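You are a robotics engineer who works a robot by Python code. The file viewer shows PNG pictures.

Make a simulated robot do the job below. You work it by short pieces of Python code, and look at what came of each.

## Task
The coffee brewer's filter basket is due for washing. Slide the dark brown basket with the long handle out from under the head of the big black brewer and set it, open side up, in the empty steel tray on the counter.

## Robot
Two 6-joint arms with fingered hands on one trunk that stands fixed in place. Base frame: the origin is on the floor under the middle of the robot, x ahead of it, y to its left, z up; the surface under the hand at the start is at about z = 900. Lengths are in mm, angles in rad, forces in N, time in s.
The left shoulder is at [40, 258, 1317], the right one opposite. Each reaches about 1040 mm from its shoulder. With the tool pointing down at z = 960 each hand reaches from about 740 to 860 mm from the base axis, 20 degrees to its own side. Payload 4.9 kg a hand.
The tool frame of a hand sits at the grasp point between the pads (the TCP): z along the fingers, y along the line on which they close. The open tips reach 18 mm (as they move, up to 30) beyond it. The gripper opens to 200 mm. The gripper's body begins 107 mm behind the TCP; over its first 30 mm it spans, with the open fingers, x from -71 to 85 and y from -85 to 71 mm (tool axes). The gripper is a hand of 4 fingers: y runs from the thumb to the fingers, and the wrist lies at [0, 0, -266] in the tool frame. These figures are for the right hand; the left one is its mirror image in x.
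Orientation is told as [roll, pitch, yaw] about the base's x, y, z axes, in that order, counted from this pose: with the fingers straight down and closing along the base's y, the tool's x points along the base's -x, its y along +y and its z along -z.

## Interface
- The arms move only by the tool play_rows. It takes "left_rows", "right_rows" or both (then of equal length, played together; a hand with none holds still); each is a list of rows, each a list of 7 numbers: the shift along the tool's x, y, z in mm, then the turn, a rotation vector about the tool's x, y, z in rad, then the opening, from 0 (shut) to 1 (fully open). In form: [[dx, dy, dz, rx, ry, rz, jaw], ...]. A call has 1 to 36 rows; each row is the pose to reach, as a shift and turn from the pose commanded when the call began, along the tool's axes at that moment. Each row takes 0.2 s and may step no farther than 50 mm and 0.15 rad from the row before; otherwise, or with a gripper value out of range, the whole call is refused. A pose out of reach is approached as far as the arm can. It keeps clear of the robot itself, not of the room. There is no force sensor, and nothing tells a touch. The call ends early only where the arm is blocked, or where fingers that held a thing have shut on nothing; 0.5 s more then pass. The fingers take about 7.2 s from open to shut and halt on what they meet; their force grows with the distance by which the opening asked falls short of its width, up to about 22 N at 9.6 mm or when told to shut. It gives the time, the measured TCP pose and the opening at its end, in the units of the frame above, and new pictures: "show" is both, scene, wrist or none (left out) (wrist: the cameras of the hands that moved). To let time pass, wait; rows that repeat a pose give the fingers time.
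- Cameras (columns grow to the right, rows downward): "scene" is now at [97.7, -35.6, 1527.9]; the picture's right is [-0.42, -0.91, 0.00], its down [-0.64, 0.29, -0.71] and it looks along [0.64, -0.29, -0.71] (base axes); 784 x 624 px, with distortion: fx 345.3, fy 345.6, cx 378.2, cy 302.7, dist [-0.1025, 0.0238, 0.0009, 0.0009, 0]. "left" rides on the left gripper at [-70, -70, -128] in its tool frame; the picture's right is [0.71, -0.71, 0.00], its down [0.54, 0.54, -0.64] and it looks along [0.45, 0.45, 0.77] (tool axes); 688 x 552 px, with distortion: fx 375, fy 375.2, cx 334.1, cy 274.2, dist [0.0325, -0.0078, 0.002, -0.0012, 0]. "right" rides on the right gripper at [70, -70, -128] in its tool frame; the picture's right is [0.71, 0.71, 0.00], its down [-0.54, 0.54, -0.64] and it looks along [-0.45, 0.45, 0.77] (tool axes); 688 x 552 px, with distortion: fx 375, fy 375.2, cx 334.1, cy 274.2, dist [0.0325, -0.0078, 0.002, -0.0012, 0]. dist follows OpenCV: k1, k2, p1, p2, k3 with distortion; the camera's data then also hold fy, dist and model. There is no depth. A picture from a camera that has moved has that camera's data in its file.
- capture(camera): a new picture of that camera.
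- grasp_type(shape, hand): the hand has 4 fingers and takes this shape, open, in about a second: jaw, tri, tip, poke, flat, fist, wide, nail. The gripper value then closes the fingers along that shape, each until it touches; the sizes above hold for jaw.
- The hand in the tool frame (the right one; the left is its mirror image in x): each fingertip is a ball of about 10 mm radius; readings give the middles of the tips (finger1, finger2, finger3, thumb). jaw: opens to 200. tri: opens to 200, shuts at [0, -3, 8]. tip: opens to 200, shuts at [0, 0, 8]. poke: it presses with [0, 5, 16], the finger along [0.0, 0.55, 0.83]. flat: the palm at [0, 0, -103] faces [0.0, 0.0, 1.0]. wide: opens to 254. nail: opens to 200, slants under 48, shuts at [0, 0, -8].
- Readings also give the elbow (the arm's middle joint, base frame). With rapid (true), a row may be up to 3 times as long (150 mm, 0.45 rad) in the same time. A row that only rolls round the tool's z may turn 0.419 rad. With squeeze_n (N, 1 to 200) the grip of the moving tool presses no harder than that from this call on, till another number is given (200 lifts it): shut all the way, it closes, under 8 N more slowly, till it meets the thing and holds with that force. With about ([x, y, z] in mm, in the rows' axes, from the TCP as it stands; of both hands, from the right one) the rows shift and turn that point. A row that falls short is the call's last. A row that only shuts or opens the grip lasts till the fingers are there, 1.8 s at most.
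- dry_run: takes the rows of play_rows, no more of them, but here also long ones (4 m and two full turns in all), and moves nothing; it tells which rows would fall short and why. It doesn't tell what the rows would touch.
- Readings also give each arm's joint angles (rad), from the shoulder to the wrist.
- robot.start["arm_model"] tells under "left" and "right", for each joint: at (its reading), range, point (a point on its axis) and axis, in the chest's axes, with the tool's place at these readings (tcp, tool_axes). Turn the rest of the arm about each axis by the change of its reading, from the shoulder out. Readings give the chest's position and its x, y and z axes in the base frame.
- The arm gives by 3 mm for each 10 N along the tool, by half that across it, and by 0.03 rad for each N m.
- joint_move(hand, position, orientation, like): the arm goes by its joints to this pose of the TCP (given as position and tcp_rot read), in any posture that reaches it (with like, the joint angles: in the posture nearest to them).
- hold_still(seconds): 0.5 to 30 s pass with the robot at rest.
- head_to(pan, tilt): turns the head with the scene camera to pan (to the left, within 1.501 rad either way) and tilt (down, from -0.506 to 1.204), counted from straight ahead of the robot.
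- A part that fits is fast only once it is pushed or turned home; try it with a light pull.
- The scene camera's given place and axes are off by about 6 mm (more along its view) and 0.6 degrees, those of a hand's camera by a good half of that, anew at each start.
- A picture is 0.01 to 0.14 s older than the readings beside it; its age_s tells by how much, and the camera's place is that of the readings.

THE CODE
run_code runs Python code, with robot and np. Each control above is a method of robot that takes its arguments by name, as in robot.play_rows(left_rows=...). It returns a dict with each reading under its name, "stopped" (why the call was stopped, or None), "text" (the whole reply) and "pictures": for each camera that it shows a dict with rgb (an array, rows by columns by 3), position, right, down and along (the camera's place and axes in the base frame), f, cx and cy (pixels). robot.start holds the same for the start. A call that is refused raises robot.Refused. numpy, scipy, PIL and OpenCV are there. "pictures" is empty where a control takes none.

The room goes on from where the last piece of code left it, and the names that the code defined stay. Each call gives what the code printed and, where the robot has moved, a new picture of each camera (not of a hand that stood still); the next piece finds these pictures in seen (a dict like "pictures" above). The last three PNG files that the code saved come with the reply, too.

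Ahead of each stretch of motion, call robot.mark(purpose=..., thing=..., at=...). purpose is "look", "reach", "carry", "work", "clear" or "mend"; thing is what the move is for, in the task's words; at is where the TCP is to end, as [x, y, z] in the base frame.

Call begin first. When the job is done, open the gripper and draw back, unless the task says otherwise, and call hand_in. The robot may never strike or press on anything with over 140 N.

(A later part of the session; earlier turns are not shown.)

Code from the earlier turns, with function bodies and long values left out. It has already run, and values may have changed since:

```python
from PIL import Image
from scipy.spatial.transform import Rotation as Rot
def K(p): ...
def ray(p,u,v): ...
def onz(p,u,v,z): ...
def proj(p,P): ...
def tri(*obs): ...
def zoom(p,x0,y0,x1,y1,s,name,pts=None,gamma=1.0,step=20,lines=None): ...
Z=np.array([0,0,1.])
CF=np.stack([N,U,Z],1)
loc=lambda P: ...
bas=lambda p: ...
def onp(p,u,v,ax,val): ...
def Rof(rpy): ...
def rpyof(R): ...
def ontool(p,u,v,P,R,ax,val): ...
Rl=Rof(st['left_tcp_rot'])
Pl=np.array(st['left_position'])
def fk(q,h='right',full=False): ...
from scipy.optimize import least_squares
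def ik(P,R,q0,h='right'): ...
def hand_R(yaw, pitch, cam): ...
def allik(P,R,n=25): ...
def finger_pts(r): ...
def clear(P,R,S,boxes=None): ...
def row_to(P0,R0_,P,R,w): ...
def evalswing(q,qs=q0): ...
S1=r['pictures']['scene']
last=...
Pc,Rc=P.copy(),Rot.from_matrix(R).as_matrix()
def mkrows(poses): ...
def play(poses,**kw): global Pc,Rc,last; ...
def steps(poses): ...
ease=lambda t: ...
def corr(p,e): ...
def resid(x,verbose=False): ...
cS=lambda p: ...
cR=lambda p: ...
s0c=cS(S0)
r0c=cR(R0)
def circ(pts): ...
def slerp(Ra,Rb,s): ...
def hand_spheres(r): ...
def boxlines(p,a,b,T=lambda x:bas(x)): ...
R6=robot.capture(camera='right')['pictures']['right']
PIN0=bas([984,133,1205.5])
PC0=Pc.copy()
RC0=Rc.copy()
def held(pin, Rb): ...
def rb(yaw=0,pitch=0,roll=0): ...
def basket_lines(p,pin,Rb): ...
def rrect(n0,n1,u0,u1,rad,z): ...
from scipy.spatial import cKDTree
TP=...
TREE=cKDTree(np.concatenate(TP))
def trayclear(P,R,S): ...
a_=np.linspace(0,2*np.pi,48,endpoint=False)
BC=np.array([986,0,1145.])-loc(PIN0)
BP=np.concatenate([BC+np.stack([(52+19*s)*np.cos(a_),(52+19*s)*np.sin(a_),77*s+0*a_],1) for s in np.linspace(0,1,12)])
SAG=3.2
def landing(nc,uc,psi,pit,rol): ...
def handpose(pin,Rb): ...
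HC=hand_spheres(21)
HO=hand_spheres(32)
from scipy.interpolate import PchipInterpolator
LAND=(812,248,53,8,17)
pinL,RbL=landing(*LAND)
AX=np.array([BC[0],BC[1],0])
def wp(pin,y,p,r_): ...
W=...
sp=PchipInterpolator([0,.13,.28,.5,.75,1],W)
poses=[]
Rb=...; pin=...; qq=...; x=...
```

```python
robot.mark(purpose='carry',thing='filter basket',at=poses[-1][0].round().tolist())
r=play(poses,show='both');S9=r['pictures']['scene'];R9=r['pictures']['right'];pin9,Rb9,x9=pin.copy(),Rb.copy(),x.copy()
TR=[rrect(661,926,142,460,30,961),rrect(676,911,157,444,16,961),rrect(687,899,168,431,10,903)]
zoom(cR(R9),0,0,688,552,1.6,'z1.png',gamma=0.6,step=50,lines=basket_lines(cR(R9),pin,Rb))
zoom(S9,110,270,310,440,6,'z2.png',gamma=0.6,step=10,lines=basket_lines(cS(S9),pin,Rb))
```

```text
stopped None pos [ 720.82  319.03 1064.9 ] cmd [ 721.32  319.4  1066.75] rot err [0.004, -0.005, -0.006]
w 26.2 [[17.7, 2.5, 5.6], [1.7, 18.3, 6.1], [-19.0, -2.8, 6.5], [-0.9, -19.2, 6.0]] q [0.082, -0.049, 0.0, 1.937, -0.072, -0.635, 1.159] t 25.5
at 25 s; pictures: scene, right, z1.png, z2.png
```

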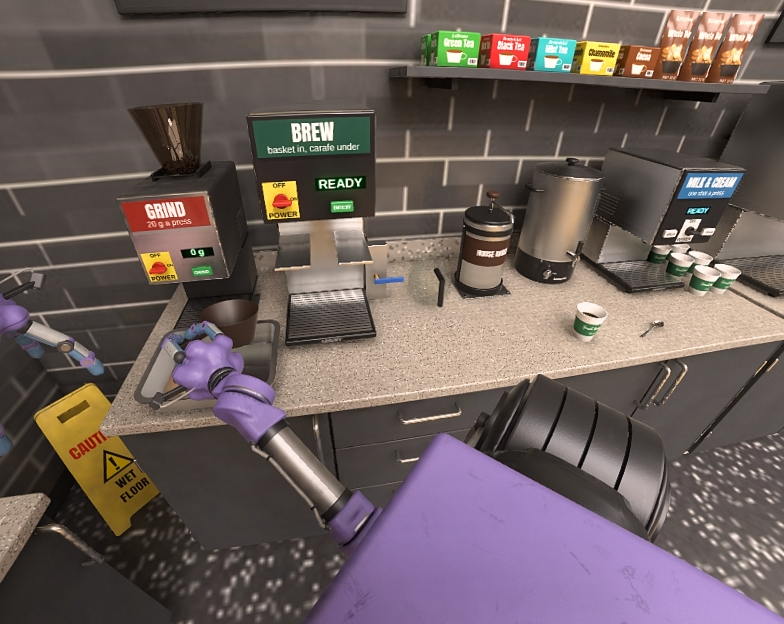

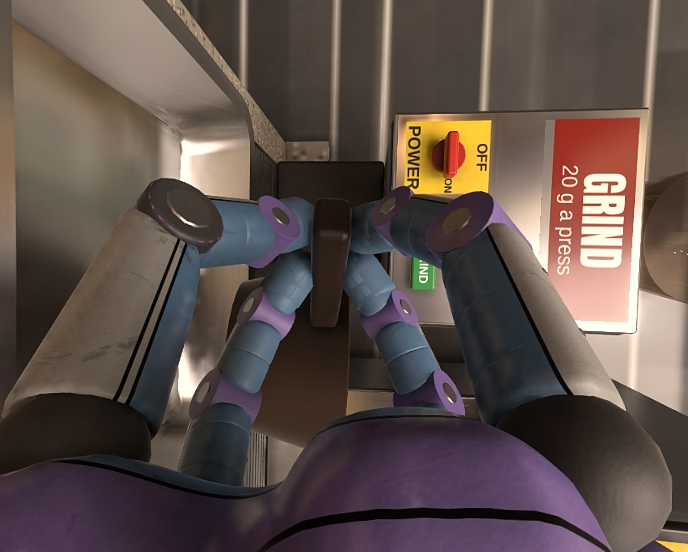

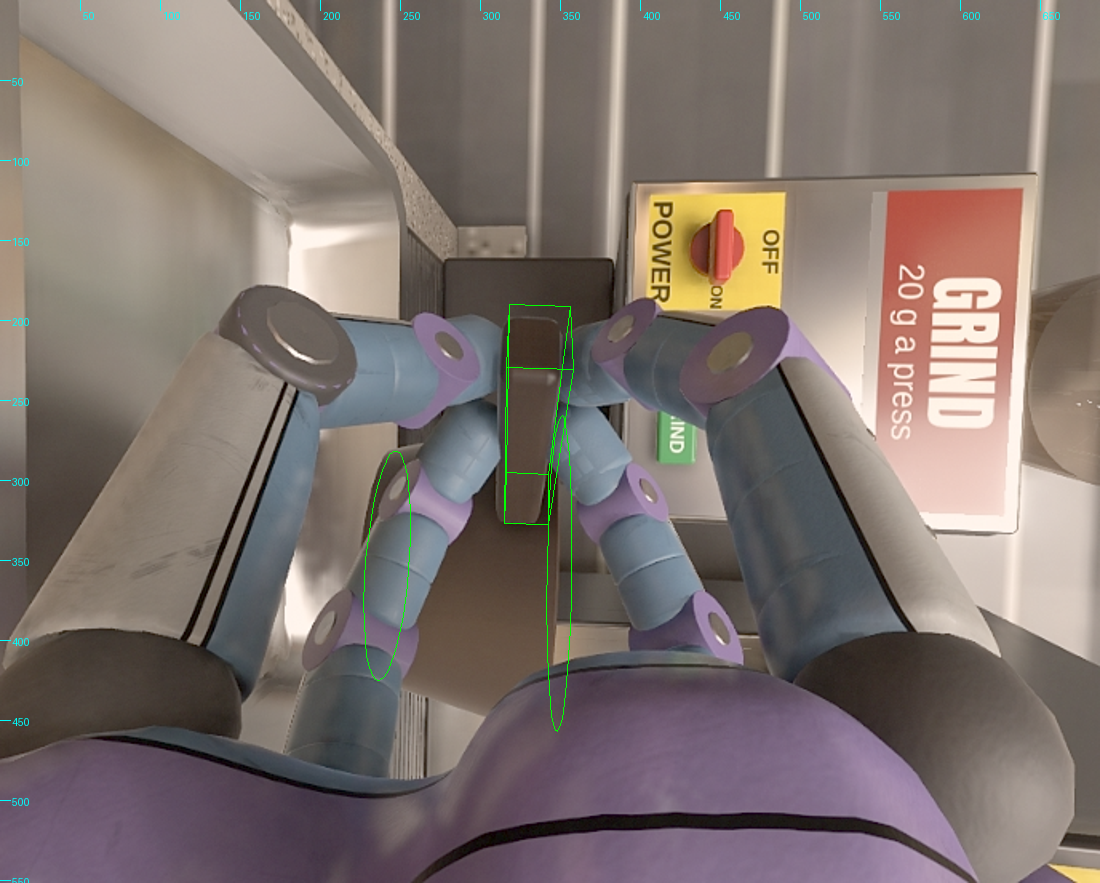

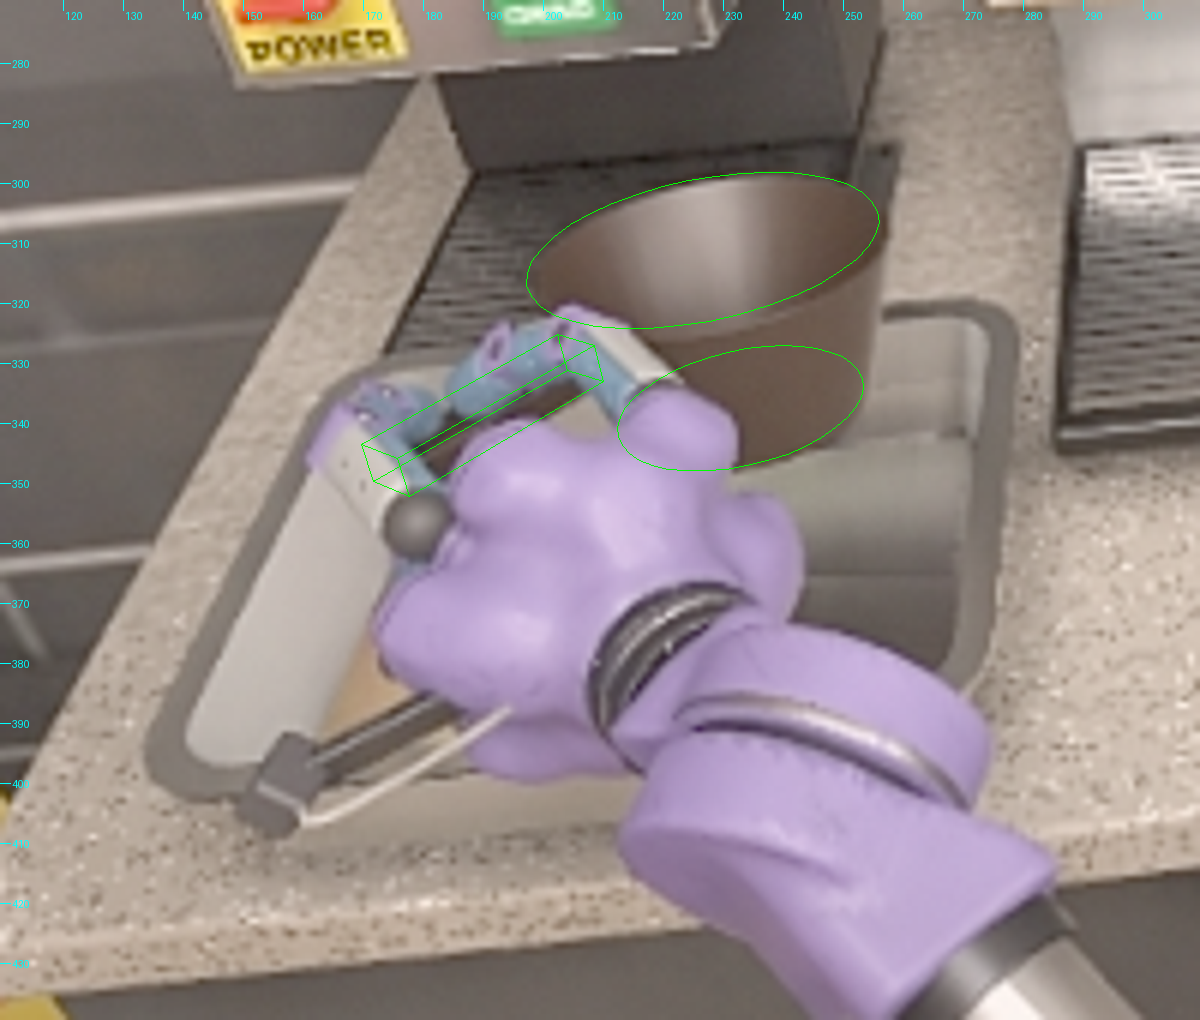

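```python
r9c=cR(R9)
vis=lambda p,T:[uv for uv in proj(p,bas(T))]
zoom(r9c,0,0,340,300,3.2,'z1.png',gamma=0.7,step=20,lines=[proj(r9c,bas(t[(t[:,0]>700)&(t[:,1]>250)])) for t in TR])
print('floor corner',[(loc(X),e) for X,e in [tri((r9c,181,141),(r0c,364,385),(s0c,351.5,246.5),(cS(S1),185,351))]])
def hand_R2(yaw,pitch,roll):
    # hand pitched about the (handle-up rolled) lateral axis
    return CF@Rot.from_euler('z',yaw,degrees=True).as_matrix()@Rot.from_euler('x',roll,degrees=True).as_matrix()@CF.T@hand_R(0,pitch,90)
def lowmid(w): r_=w/2+10;return np.array([-r_/2,-r_/2,8])
SAG=2.0
PL,RL=handpose(pinL,RbL);print('land',trayclear(PL-2*Z,RL,HC),trayclear(PL-2*Z,RL,HO))
hd=RbL@[0,1,0];psi0=np.degrees(np.arctan2(-hd[0],hd[1]));th0=np.degrees(np.arcsin(hd[2]));print(psi0,th0)
def pin_of(c0,psi,th): return c0+rb(psi,0,th)@np.array([0,185,60.5])
c0=np.array([812,248,903])-52*(rb(53)@[0,1,0]);print(pin_of(c0,53,17),pinL)
for psiE,pE in [(36,55),(34,50),(38,60)]:
    qq=np.array(last['right_joint angles']);RE=hand_R2(psiE,pE,0);print(psiE,pE)
    for s in np.linspace(0,1,9):
        pin=pin_of(c0,53+(psiE-53)*s,17*(1-s));R_=slerp(RL,RE,s);M=bas(pin+rb(53+(psiE-53)*s,0,17*(1-s))@np.array([6-10*s,0,-18]))
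        P_=M-R_@lowmid(44);qq,e=ik(P_,R_,qq);print('  ',pin.round(),trayclear(P_,R_,HO),qq,clear(P_,R_,HO)['lefthand'])
```

```text
floor corner [(array([885.86, 417.32, 911.02]), [4.3, 2.3, 0.9, 4.7])]
land (11.0, [-59.0, 0.0, -74.0]) (8.1, [-63.0, 0.0, -74.0])
50.563563621341956 16.829602219142796
[ 726.36  312.53 1014.95] [ 734.43  323.52 1015.76]
36 55
   [ 726.  313. 1015.] (12.5, [-66.0, 0.0, -61.0]) [ 0.09 -0.05  0.    1.9  -0.05 -0.75  1.38] 72
   [ 727.  320. 1009.] (14.3, [-66.0, 0.0, -61.0]) [ 0.13 -0.05  0.    1.89  0.03 -0.9   1.36] 63
   [ 728.  327. 1003.] (15.8, [0.0, -55.0, -18.0]) [ 0.19 -0.05  0.    1.86  0.1  -1.05  1.35] 54
   [729. 334. 997.] (11.6, [0.0, -55.0, -18.0]) [ 0.25 -0.05  0.    1.83  0.16 -1.19  1.36] 46
   [732. 341. 990.] (7.8, [0.0, -55.0, -18.0]) [ 0.32 -0.05  0.    1.78  0.22 -1.32  1.38] 39
   [734. 348. 984.] (4.4, [0.0, -58.0, -25.0]) [ 0.38 -0.05  0.    1.72  0.27 -1.44  1.39] 35
   [737. 354. 977.] (1.4, [0.0, -58.0, -25.0]) [ 0.45 -0.05  0.    1.64  0.32 -1.55  1.41] 33
   [741. 360. 970.] (-0.1, [0.0, -62.0, -33.0]) [ 0.53 -0.05  0.    1.55  0.36 -1.65  1.43] 33
   [745. 366. 964.] (-1.1, [0.0, -62.0, -33.0]) [ 0.6  -0.05  0.    1.44  0.4  -1.74  1.45] 30
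34 50
   [ 726.  313. 1015.] (12.5, [-66.0, 0.0, -61.0]) [ 0.09 -0.05  0.    1.9  -0.05 -0.75  1.38] 72
   [ 727.  320. 1009.] (13.7, [-66.0, 0.0, -61.0]) [ 0.13 -0.05  0.    1.89  0.01 -0.88  1.36] 63
   [ 729.  328. 1003.] (15.5, [-66.0, 0.0, -61.0]) [ 0.18 -0.06  0.    1.86  0.06 -1.01  1.36] 55
   [731. 336. 997.] (11.3, [0.0, -55.0, -18.0]) [ 0.24 -0.06  0.    1.82  0.11 -1.13  1.36] 48
   [734. 343. 990.] (7.1, [0.0, -58.0, -25.0]) [ 0.3  -0.07  0.    1.78  0.15 -1.24  1.37] 42
   [737. 350. 984.] (3.4, [0.0, -58.0, -25.0]) [ 0.36 -0.07  0.    1.72  0.19 -1.35  1.39] 39
   [741. 357. 977.] (0.8, [0.0, -62.0, -33.0]) [ 0.42 -0.07  0.    1.65  0.23 -1.45  1.4 ] 39
   [745. 364. 970.] (-1.2, [0.0, -62.0, -33.0]) [ 0.49 -0.07  0.    1.57  0.27 -1.54  1.42] 36
   [750. 370. 964.] (-2.6, [0.0, -65.0, -41.0]) [ 0.56 -0.06  0.    1.48  0.3  -1.62  1.44] 33
38 60
   [ 726.  313. 1015.] (12.5, [-66.0, 0.0, -61.0]) [ 0.09 -0.05  0.    1.9  -0.05 -0.75  1.38] 72
   [ 726.  319. 1009.] (14.9, [-66.0, 0.0, -61.0]) [ 0.14 -0.04  0.    1.89  0.05 -0.92  1.36] 63
   [ 727.  326. 1003.] (16.2, [0.0, -55.0, -18.0]) [ 0.2  -0.04  0.    1.87  0.13 -1.09  1.35] 53
   [728. 332. 997.] (12.0, [0.0, -55.0, -18.0]) [ 0.26 -0.04  0.    1.83  0.21 -1.24  1.36] 44
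   [729. 339. 990.] (8.0, [0.0, -55.0, -18.0]) [ 0.34 -0.04  0.    1.78  0.28 -1.39  1.38] 36
   [731. 345. 984.] (4.5, [0.0, -55.0, -18.0]) [ 0.41 -0.03  0.    1.71  0.34 -1.53  1.41] 31
   [734. 351. 977.] (2.3, [0.0, -55.0, -18.0]) [ 0.49 -0.03  0.    1.62  0.4  -1.65  1.43] 28
   [736. 357. 970.] (-0.2, [0.0, -58.0, -25.0]) [ 0.57 -0.03  0.    1.52  0.45 -1.76  1.45] 30
   [740. 362. 964.] (-0.4, [0.0, -62.0, -33.0]) [ 0.65 -0.03  0.    1.39  0.5  -1.85  1.47] 30
at 25 s; pictures: z1.png
```

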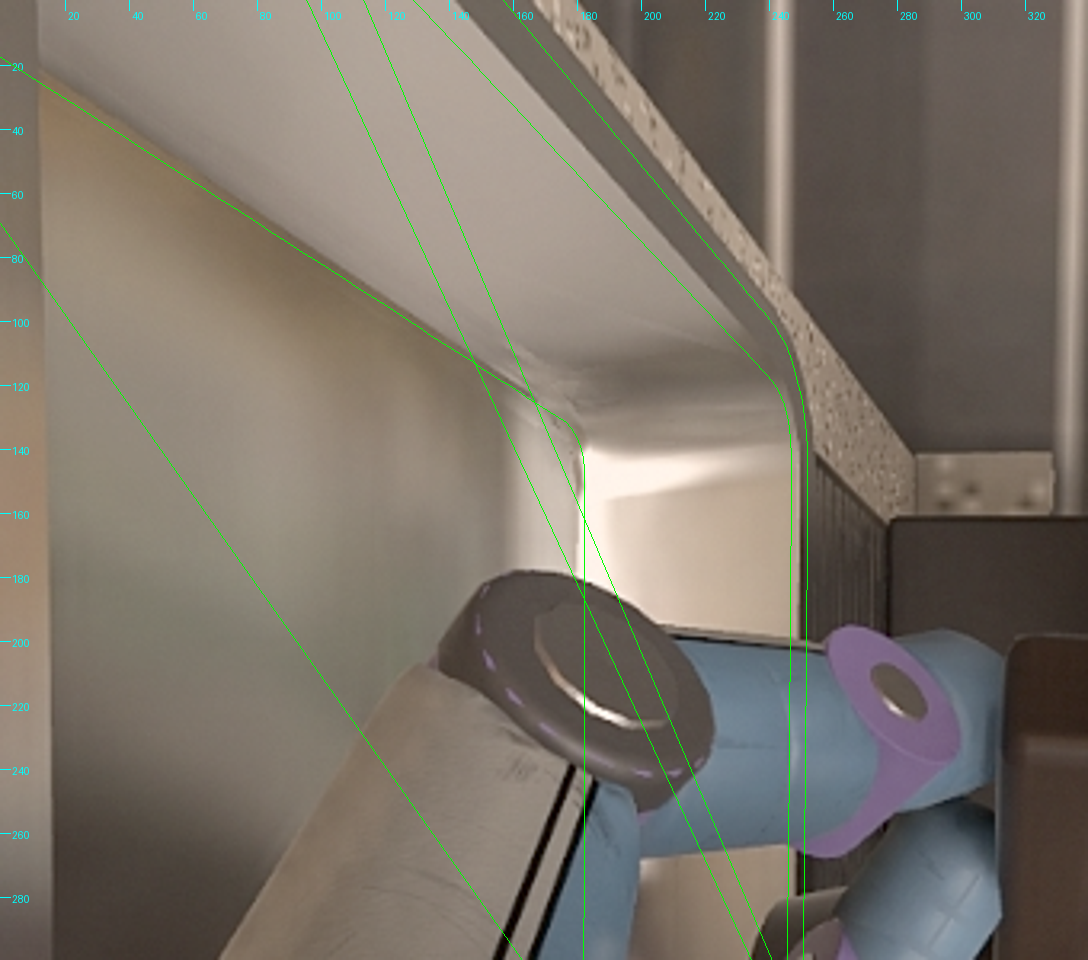

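```python
LS=hand_spheres(110);LS[:,0]*=-1;LC=Pl+LS[:,:3]@Rl.T
def leftclear(P,R,S):
    C=P+S[:,:3]@R.T;return round(float((np.linalg.norm(C[:,None]-LC[None],axis=2)-S[:,3,None]-LS[None,:,3]).min()))
LAND=(816,248,53,7.5,17);pinL,RbL=landing(*LAND);PL,RL=handpose(pinL,RbL)
print(pinL,TREE.query(pinL+BP@RbL.T)[0].min(),trayclear(PL-2*Z,RL,HO))
hd=rb(49.5)@[0,1,0];c0=pinL-rb(49.5,0,17)@np.array([0,185,60.5]);c0[2]=903;print(c0)
psiE,pE=28,56;RE=hand_R2(31,pE,-1);rel=[];qq=np.array(last['right_joint angles'])
for s in np.linspace(0,1,9):
    ps=49.5+(psiE-49.5)*(1-(1-s)**1.5);pin=pin_of(c0,ps,17*(1-s));R_=slerp(RL,RE,s);Rb=rb(ps,0,17*(1-s));M=bas(pin+Rb@np.array([-8*s,0,-18]))
    P_=M-R_@lowmid(44);qq,e=ik(P_,R_,qq);rel.append((P_,R_,44));print('  ',pin.round(),trayclear(P_,R_,HO),qq,leftclear(P_,R_,HO),TREE.query(pin+BP@Rb.T)[0].min().round(1))
print('centre',c0+52*(rb(psiE)@[0,1,0]),'end',c0+211*(rb(psiE)@[0,1,0]))
RF=hand_R2(30,62,0);PF=bas(pin)-8*RF[:,2];print(trayclear(PF,RF,hand_spheres(40)),leftclear(PF,RF,HO),leftclear(PF-60*RF[:,2],RF,HO))
print(robot.dry_run(right_rows=mkrows([(PL,RL,0)]+rel+[(PF,RF,60),(PF-50*RF[:,2],RF,60)]))['text'])
```

```text
[ 737.84  322.74 1015.7 ] 5.9097318188789 (8.7, [-63.0, 0.0, -74.0])
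[858.92 219.33 903.  ]
   [ 738.  323. 1015.] (14.5, [-63.0, 0.0, -74.0]) [ 0.11 -0.04  0.    1.87 -0.06 -0.73  1.39] 82 9.2
   [ 742.  334. 1009.] (19.1, [-63.0, 0.0, -74.0]) [ 0.17 -0.05  0.    1.84  0.   -0.88  1.38] 68 9.7
   [ 747.  344. 1003.] (17.8, [0.0, -68.0, -48.0]) [ 0.24 -0.06  0.    1.8   0.06 -1.03  1.38] 58 9.6
   [752. 353. 997.] (16.0, [0.0, -68.0, -48.0]) [ 0.32 -0.06  0.    1.74  0.11 -1.17  1.4 ] 51 9.8
   [758. 361. 990.] (13.9, [0.0, -68.0, -48.0]) [ 0.39 -0.06  0.    1.67  0.15 -1.3   1.42] 50 9.7
   [763. 368. 984.] (12.3, [0.0, -68.0, -48.0]) [ 0.47 -0.06  0.    1.59  0.2  -1.41  1.45] 54 9.3
   [767. 374. 977.] (11.8, [0.0, -68.0, -48.0]) [ 0.55 -0.06  0.    1.5   0.24 -1.52  1.47] 63 8.7
   [771. 379. 970.] (11.9, [0.0, -68.0, -48.0]) [ 0.62 -0.06  0.    1.4   0.28 -1.61  1.5 ] 55 8.3
   [772. 383. 964.] (11.6, [0.0, -68.0, -48.0]) [ 0.7  -0.06  0.    1.29  0.31 -1.7   1.53] 48 8.6
centre [834.5  265.24 903.  ] end [759.86 405.63 903.  ]
(14.6, [0.0, -67.0, -33.0]) 53 37
every row is in reach
right fingertips at the last pose, as now bent (base frame): [[811.0, -252.0, 1016.0], [805.0, -274.0, 1016.0], [780.0, -267.0, 1002.0], [788.0, -243.0, 1003.0]]
at 25 s; pictures: scene
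```

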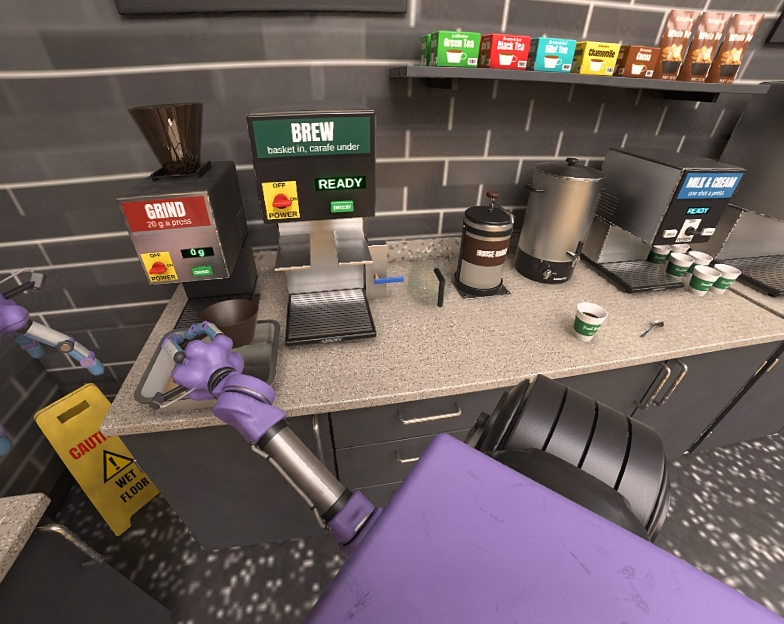

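```python
LAND=(813,249,53,7.5,17);pinL,RbL=landing(*LAND);PL,RL=handpose(pinL,RbL)
poses=[]
for t in np.linspace(0,1,12)[1:]:
    s=ease(t);P_=Pc*(1-s)+PL*s;R_=slerp(Rc,RL,s);poses.append((P_,R_,0))
    Rw=R_@RC0.T;pin=loc(P_-Rw@(PC0-PIN0));Rb=CF.T@Rw@CF@rb(roll=4.3);B=pin+BP@Rb.T
    print(round(B[:,2].min()),TREE.query(B)[0].min().round(),trayclear(P_,R_,HC)[0],end=' | ')
robot.mark(purpose='carry',thing='filter basket',at=PL.round().tolist())
r=play(poses,show='both');S10=r['pictures']['scene'];R10=r['pictures']['right']
zoom(cR(R10),0,0,688,552,1.6,'z1.png',gamma=0.6,step=50,lines=basket_lines(cR(R10),pinL,RbL))
zoom(S10,110,270,310,440,6,'z2.png',gamma=0.6,step=10,lines=basket_lines(cS(S10),pinL,RbL)+[proj(cS(S10),bas(TR[0]))])
Image.fromarray((255*(np.concatenate([p['rgb'][180:420,290:380] for p in (R6,R9,R10)],1)/255.)**.55).astype(np.uint8)).resize((1080,960),Image.BICUBIC).save('z3.png')
```

```text
977 38.0 55.4 | 972 37.0 53.4 | 964 35.0 49.8 | 954 32.0 44.2 | 943 28.0 38.1 | 932 23.0 31.8 | 921 18.0 25.8 | 912 14.0 20.4 | 904 10.0 16.1 | 899 7.0 13.3 | 897 6.0 12.3 | stopped None pos [ 730.22  318.71 1016.5 ] cmd [ 729.72  319.82 1017.18] rot err [-0.002, -0.001, 0.004]
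w 26.4 [[17.7, 2.5, 5.6], [1.7, 18.3, 6.1], [-19.4, -2.1, 5.8], [-0.9, -19.2, 6.0]] q [0.094, -0.042, 0.0, 1.873, -0.066, -0.716, 1.377] t 28.2
at 28 s; pictures: scene, right, z1.png, z2.png, z3.png
```

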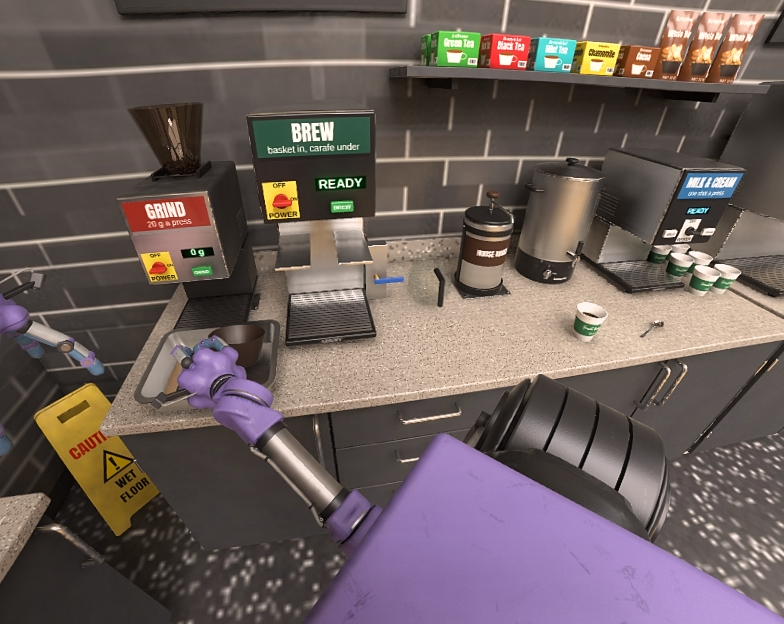

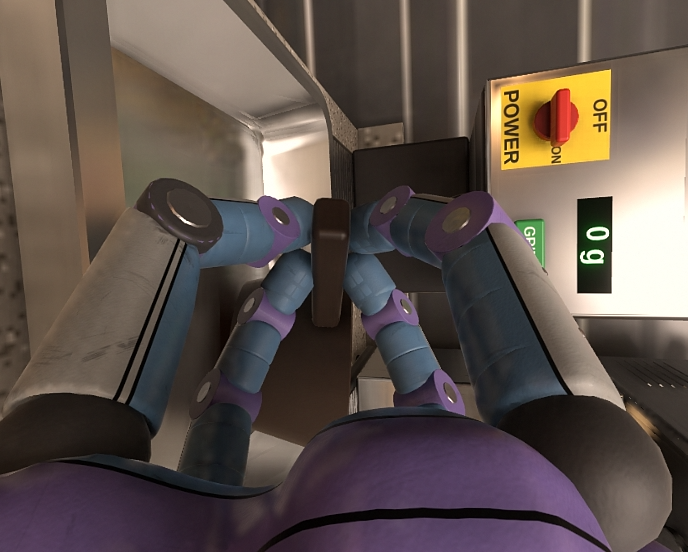

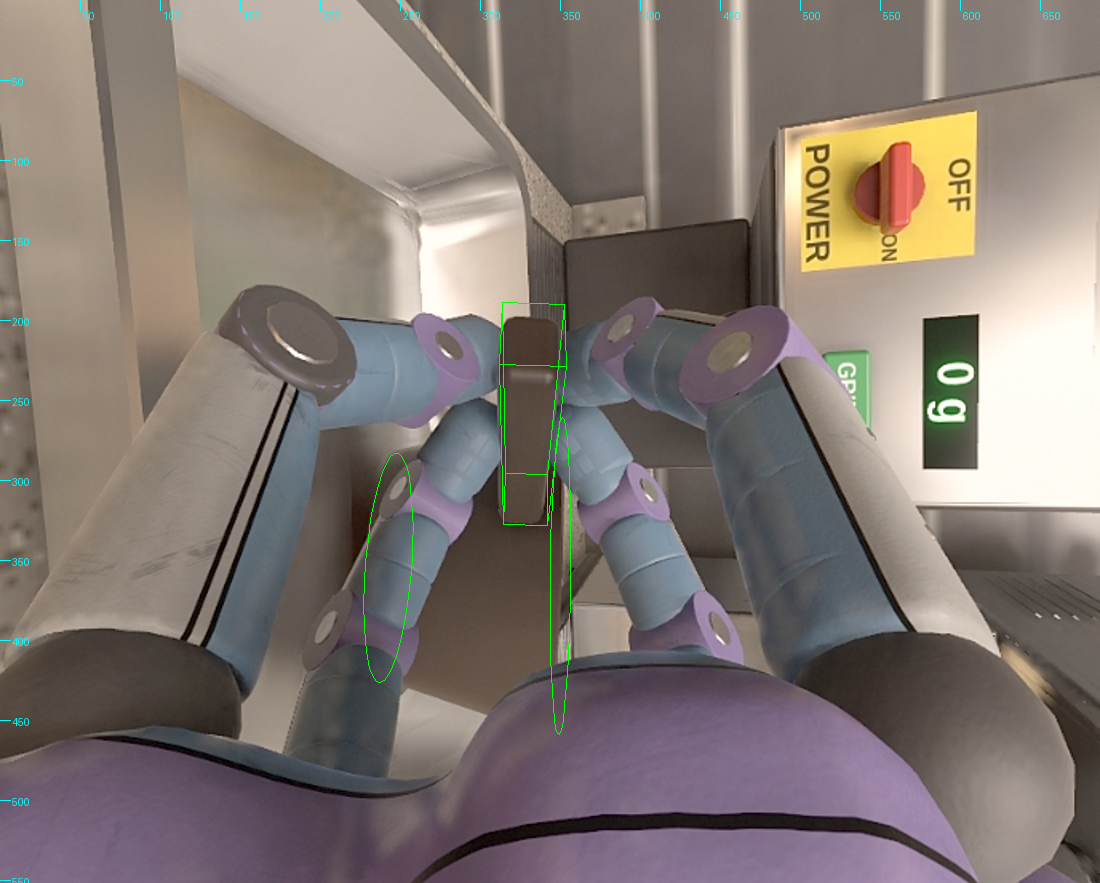

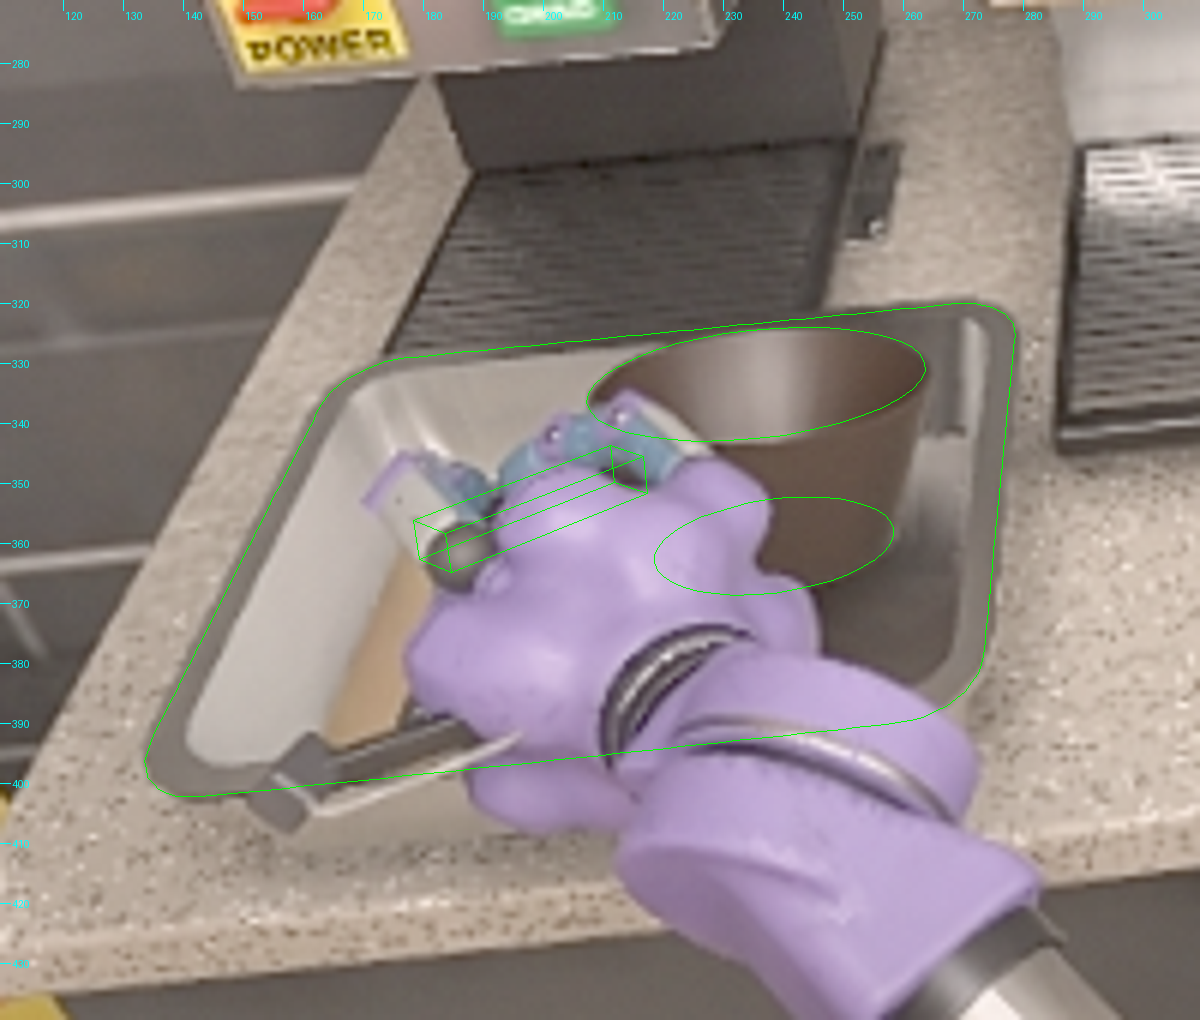

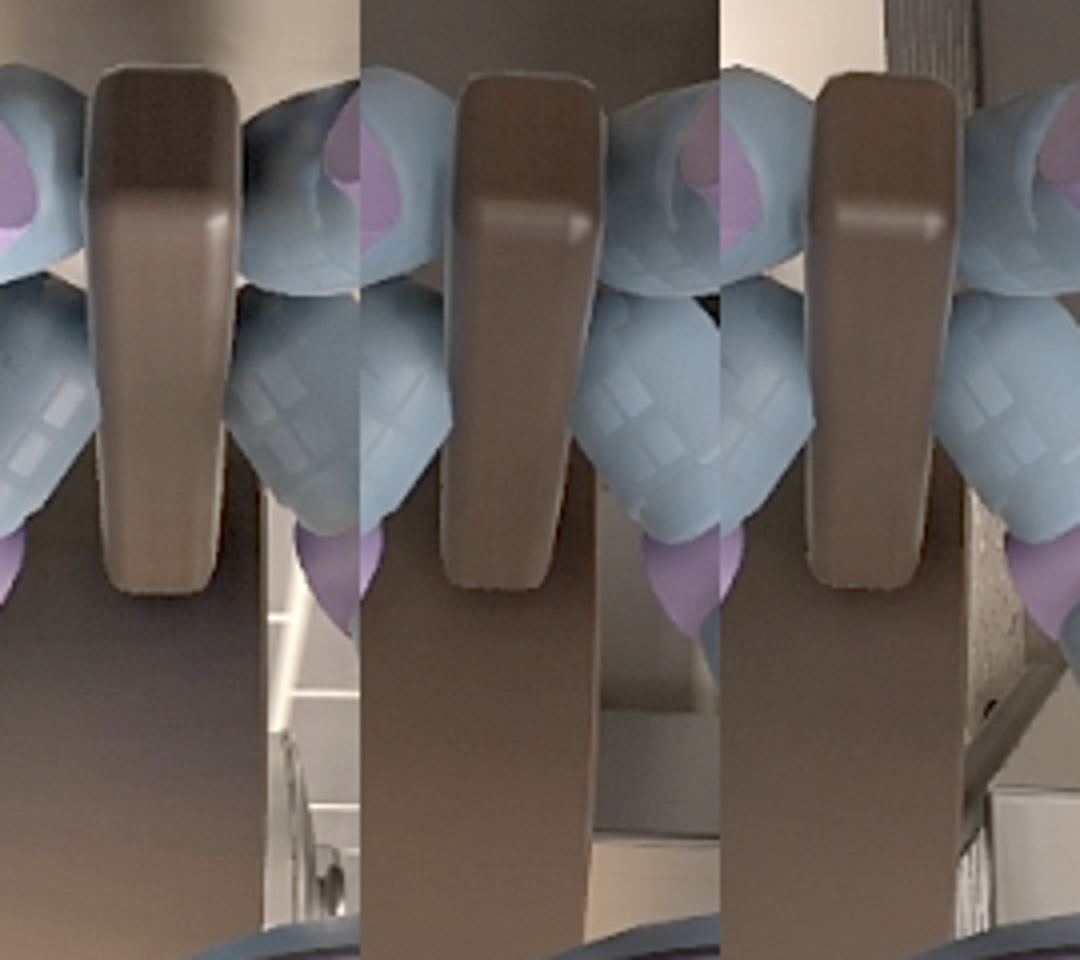

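```python
robot.mark(purpose='carry',thing='filter basket',at=PL.round().tolist())
r=play([(PL,RL,42)],show='both');S11=r['pictures']['scene'];R11=r['pictures']['right']
zoom(cR(R11),160,130,520,480,3,'z1.png',gamma=0.55,step=20,lines=basket_lines(cR(R11),pinL-[0,0,4],rb(49.5,0,16)))
zoom(S11,110,270,310,440,6,'z2.png',gamma=0.6,step=10,lines=basket_lines(cS(S11),pinL-[0,0,4],rb(49.5,0,16))+[proj(cS(S11),bas(TR[0]))])
```

```text
stopped None pos [ 730.15  318.64 1016.1 ] cmd [ 729.72  319.82 1017.18] rot err [-0.001, -0.001, 0.003]
w 43.2 [[30.5, 0.7, 7.3], [0.2, 29.9, 7.4], [-34.1, 1.3, 8.3], [0.3, -30.0, 8.1]] q [0.094, -0.044, 0.0, 1.873, -0.066, -0.717, 1.377] t 29.5
at 29 s; pictures: scene, right, z1.png, z2.png
```

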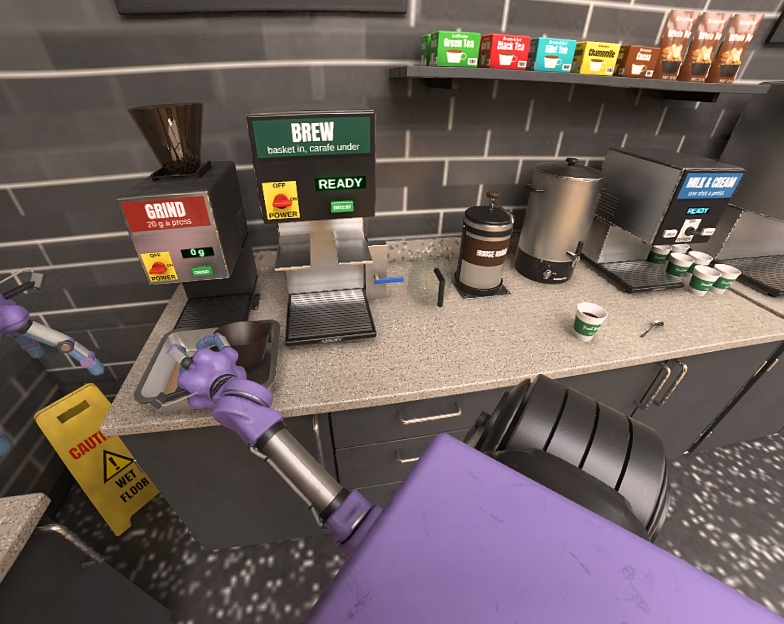

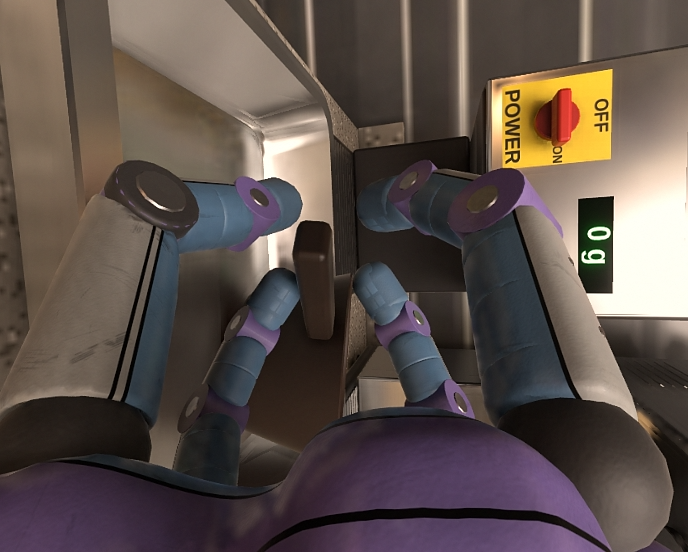

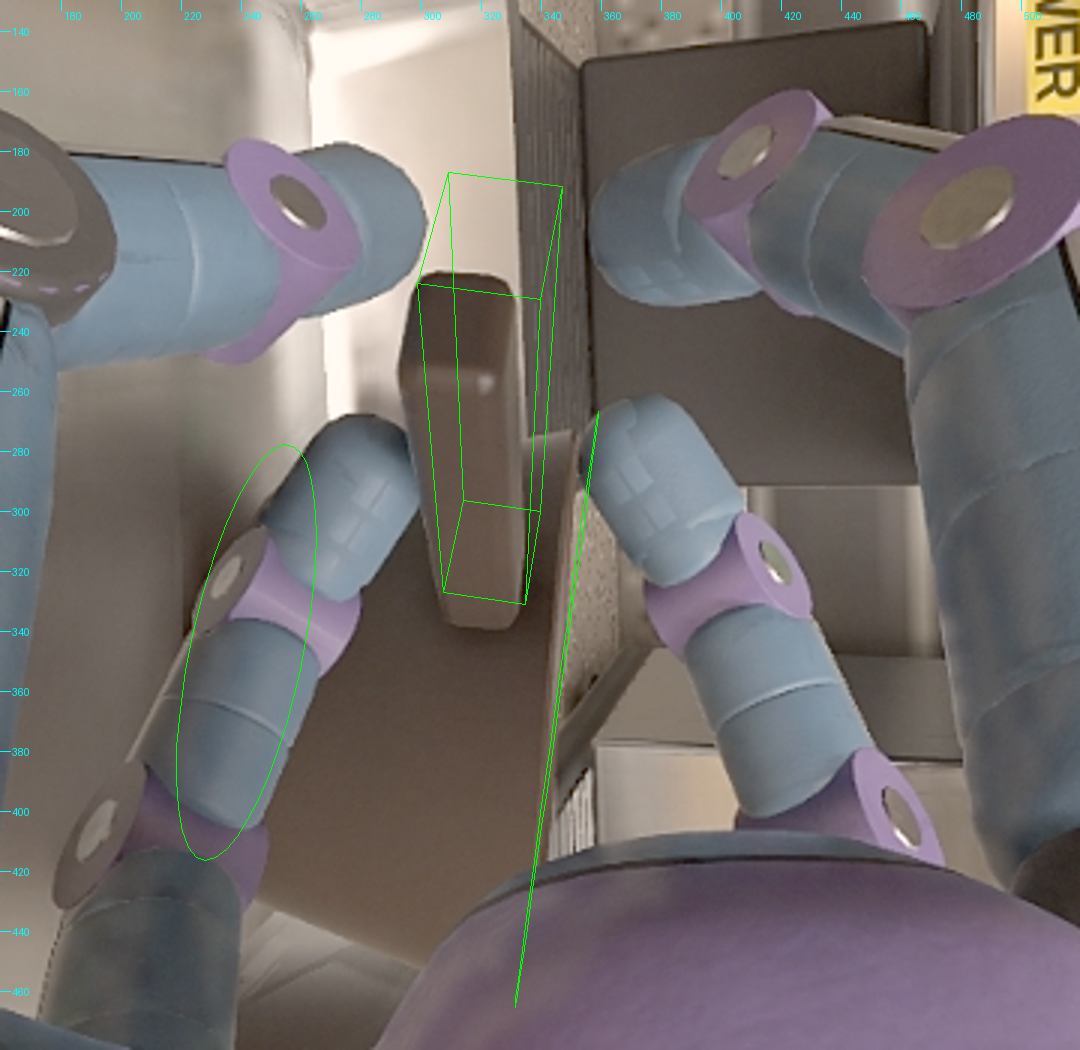

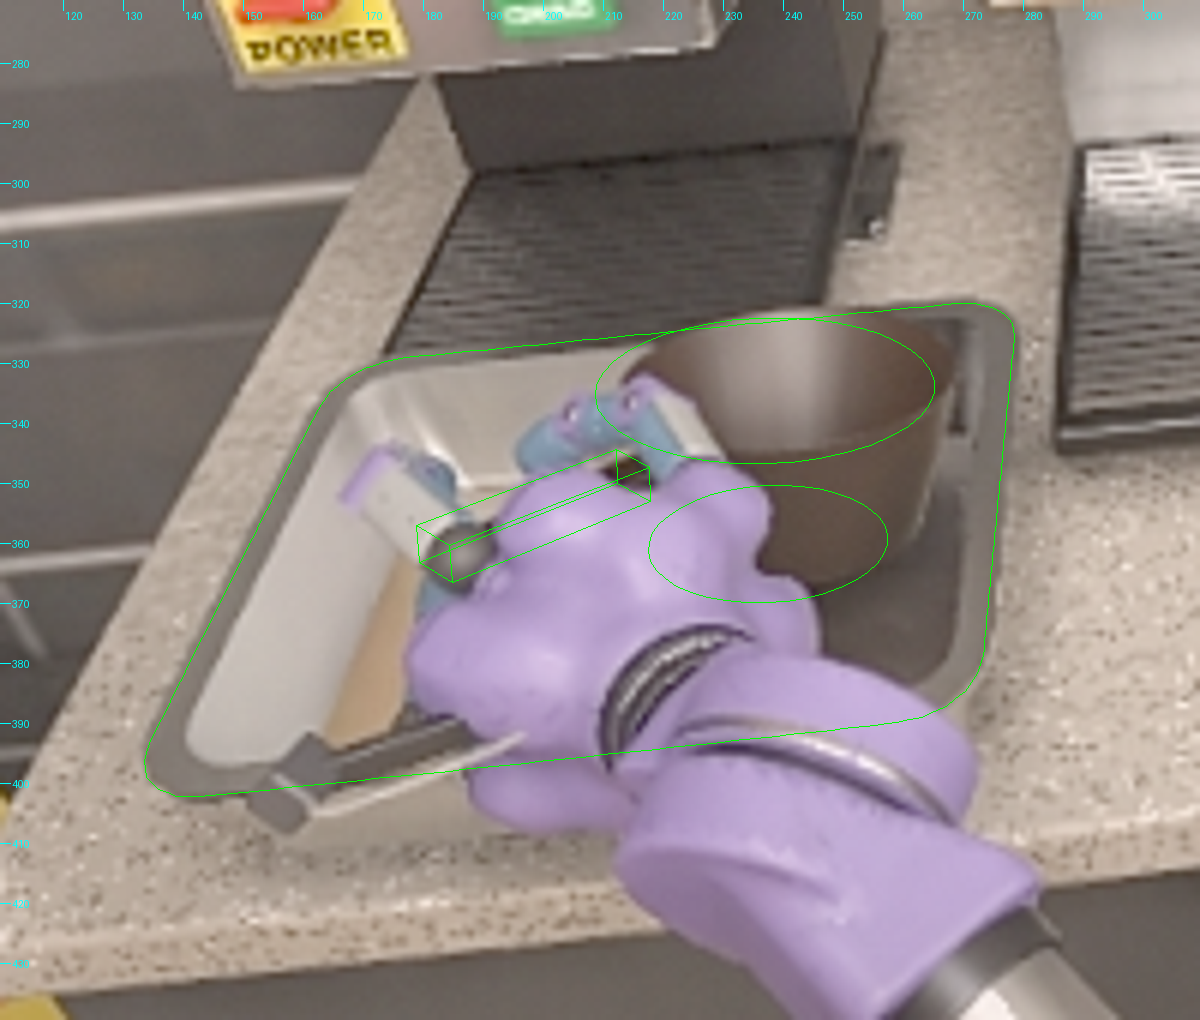

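```python
r11=last;P11=np.array(r11['right_position']);Rr11=Rof(r11['right_tcp_rot']);T11=loc(P11+np.array(r11['right_fingertips'])@Rr11.T)
def bpt(x,p): return bas(x[:3]+(np.array(p,float)-loc(PIN0))@rb(*x[3:]).T)
aa=np.linspace(0,2*np.pi,720)
RIM=np.stack([986+70.5*np.cos(aa),70.5*np.sin(aa),1222+0*aa],1);BOT=np.stack([986+52*np.cos(aa),52*np.sin(aa),1145+0*aa],1)
def fitb(x0,sc,rimpts,botpts,rc,hp,floor=True):
    def f(x):
        o=[]
        for M,pts in ((RIM,rimpts),(BOT,botpts)):
            if len(pts): o+=list(cKDTree(proj(sc,bpt(x,M))).query(pts)[0]/.6)
        for p,uv in hp: o+=list((proj(rc,bpt(x,p))[0]-uv)/2)
        if floor: o.append((bpt(x,BOT)[:,2].min()-903)/1.)
        return np.array(o)
    s=least_squares(f,x0,diff_step=None,x_scale=1.0,jac='3-point');return s.x,s.fun
x11,fu=fitb(np.r_[pinL+[10,-10,-8],51,5,15],cS(S11),[(215,332),(222,326),(232,322.3),(243,321),(255,322),(264,325.3),(268.3,331),(262,338),(250,341.7),(237,342.7)],[(245,366.7),(254,364.8),(261,360.5)],
   cR(R11),[([974.8,157.2,1205.5],(312.5,254)),([994.3,157.3,1205.5],(314,220.3)),([974.5,71,1205.5],(320,339.3))])
print(x11,fu.round(1))
Rb11=rb(*x11[3:]);print('tips in basket frame',(T11-x11[:3])@Rb11+loc(PIN0))
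B=x11[:3]+BP@Rb11.T;d,i=TREE.query(B);print('wall gap',d.min(),B[d.argmin()],'centre',loc(bpt(x11,[986,0,1145])),'low',B[B[:,2].argmin()])
zoom(cR(R11),160,130,520,480,3,'z1.png',gamma=0.55,step=20,lines=basket_lines(cR(R11),x11[:3],Rb11))
zoom(S11,160,300,300,400,8,'z2.png',gamma=0.6,step=10,lines=basket_lines(cS(S11),x11[:3],Rb11))
```

```text
[ 741.34  313.39 1005.48   51.94    4.66   13.82] [ 1.8  0.   0.9  0.5  0.6  1.8  0.3  0.9  0.1  1.4  0.6  0.1  0.3 -0.6  0.3  0.8 -0.8  0.6  0.7 -1. ]
tips in basket frame [[ 994.72  164.87 1234.25]
 [ 982.81  124.52 1233.41]
 [ 979.76  121.28 1188.96]
 [ 992.9   165.84 1191.22]]
wall gap 2.384282708185139 [908.85 232.46 959.97] centre [828.34 238.46 915.09] low [876.73 224.59 902.04]
at 29 s; pictures: z1.png, z2.png
```

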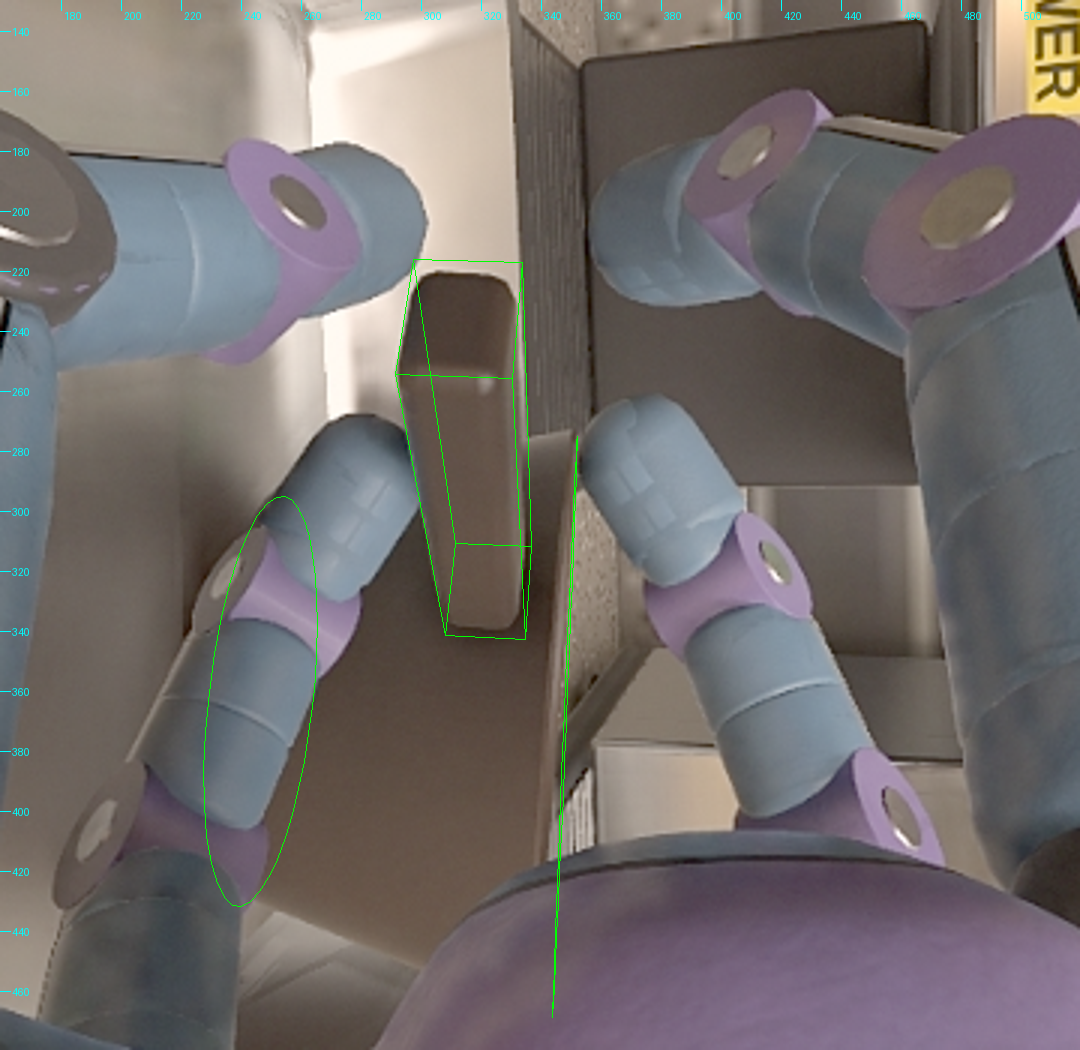

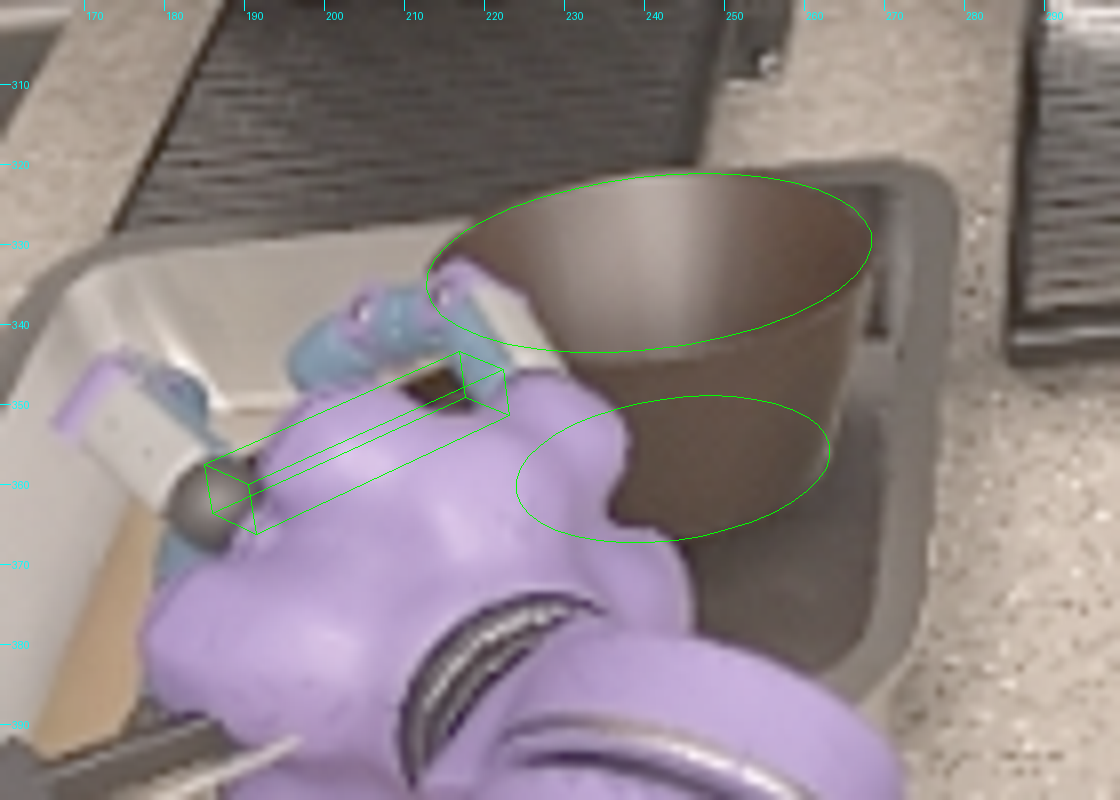

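```python
f3=np.array([-33.,1,8]);F0=loc(PL+RL@f3)-[0,0,1];print(F0)
cE=np.array([832,253,903.]);psiE=28
FE=cE+rb(psiE)@np.array([-11,121,40.5]);RE=hand_R2(29,52,-2);print(FE)
poses=[];qq=np.array(last['right_joint angles'])
for t in np.linspace(0,1,17)[1:]:
    s=ease(t);sx=1-(1-s)**1.3;F=F0+(FE-F0)*np.array([s,sx,s]);R_=slerp(RL,RE,s);P_=bas(F)-R_@f3+1*Z;poses.append((P_,R_,42));qq,e=ik(P_,R_,qq)
    print(F.round(),trayclear(P_-Z,R_,HO),qq[1].round(2),leftclear(P_,R_,HO))
print(steps(poses));print(robot.dry_run(right_rows=mkrows(poses))['text'])
```

```text
[742.51 306.01 987.89]
[765.48 354.67 943.5 ]
[743. 307. 987.] (8.6, [-63.0, 0.0, -74.0]) -0.05 84
[743. 309. 986.] (9.4, [-63.0, 0.0, -74.0]) -0.05 81
[745. 312. 984.] (10.6, [-63.0, 0.0, -74.0]) -0.06 76
[746. 316. 981.] (12.3, [-63.0, 0.0, -74.0]) -0.07 70
[748. 320. 978.] (12.4, [0.0, -58.0, -25.0]) -0.07 64
[750. 325. 974.] (10.2, [0.0, -62.0, -33.0]) -0.08 59
[752. 330. 970.] (7.7, [0.0, -62.0, -33.0]) -0.09 54
[754. 335. 966.] (5.5, [0.0, -62.0, -33.0]) -0.1 52
[756. 340. 962.] (4.1, [0.0, -62.0, -33.0]) -0.1 52
[758. 344. 958.] (2.5, [0.0, -65.0, -41.0]) -0.1 55
[760. 347. 954.] (1.3, [0.0, -65.0, -41.0]) -0.1 59
[762. 350. 950.] (-0.4, [0.0, -68.0, -48.0]) -0.1 51
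[763. 352. 948.] (-1.6, [0.0, -68.0, -48.0]) -0.1 43
[764. 354. 945.] (-2.2, [0.0, -68.0, -48.0]) -0.1 38
[765. 355. 944.] (-2.4, [0.0, -68.0, -48.0]) -0.1 35
[765. 355. 944.] (-2.5, [0.0, -68.0, -48.0]) -0.1 35
(np.float64(8.646419298605041), 0.06799648765218767)
every row is in reach
right fingertips at the last pose, as now bent (base frame): [[840.0, -245.0, 971.0], [829.0, -285.0, 971.0], [795.0, -281.0, 944.0], [809.0, -237.0, 944.0]]
at 29 s; pictures: scene
```

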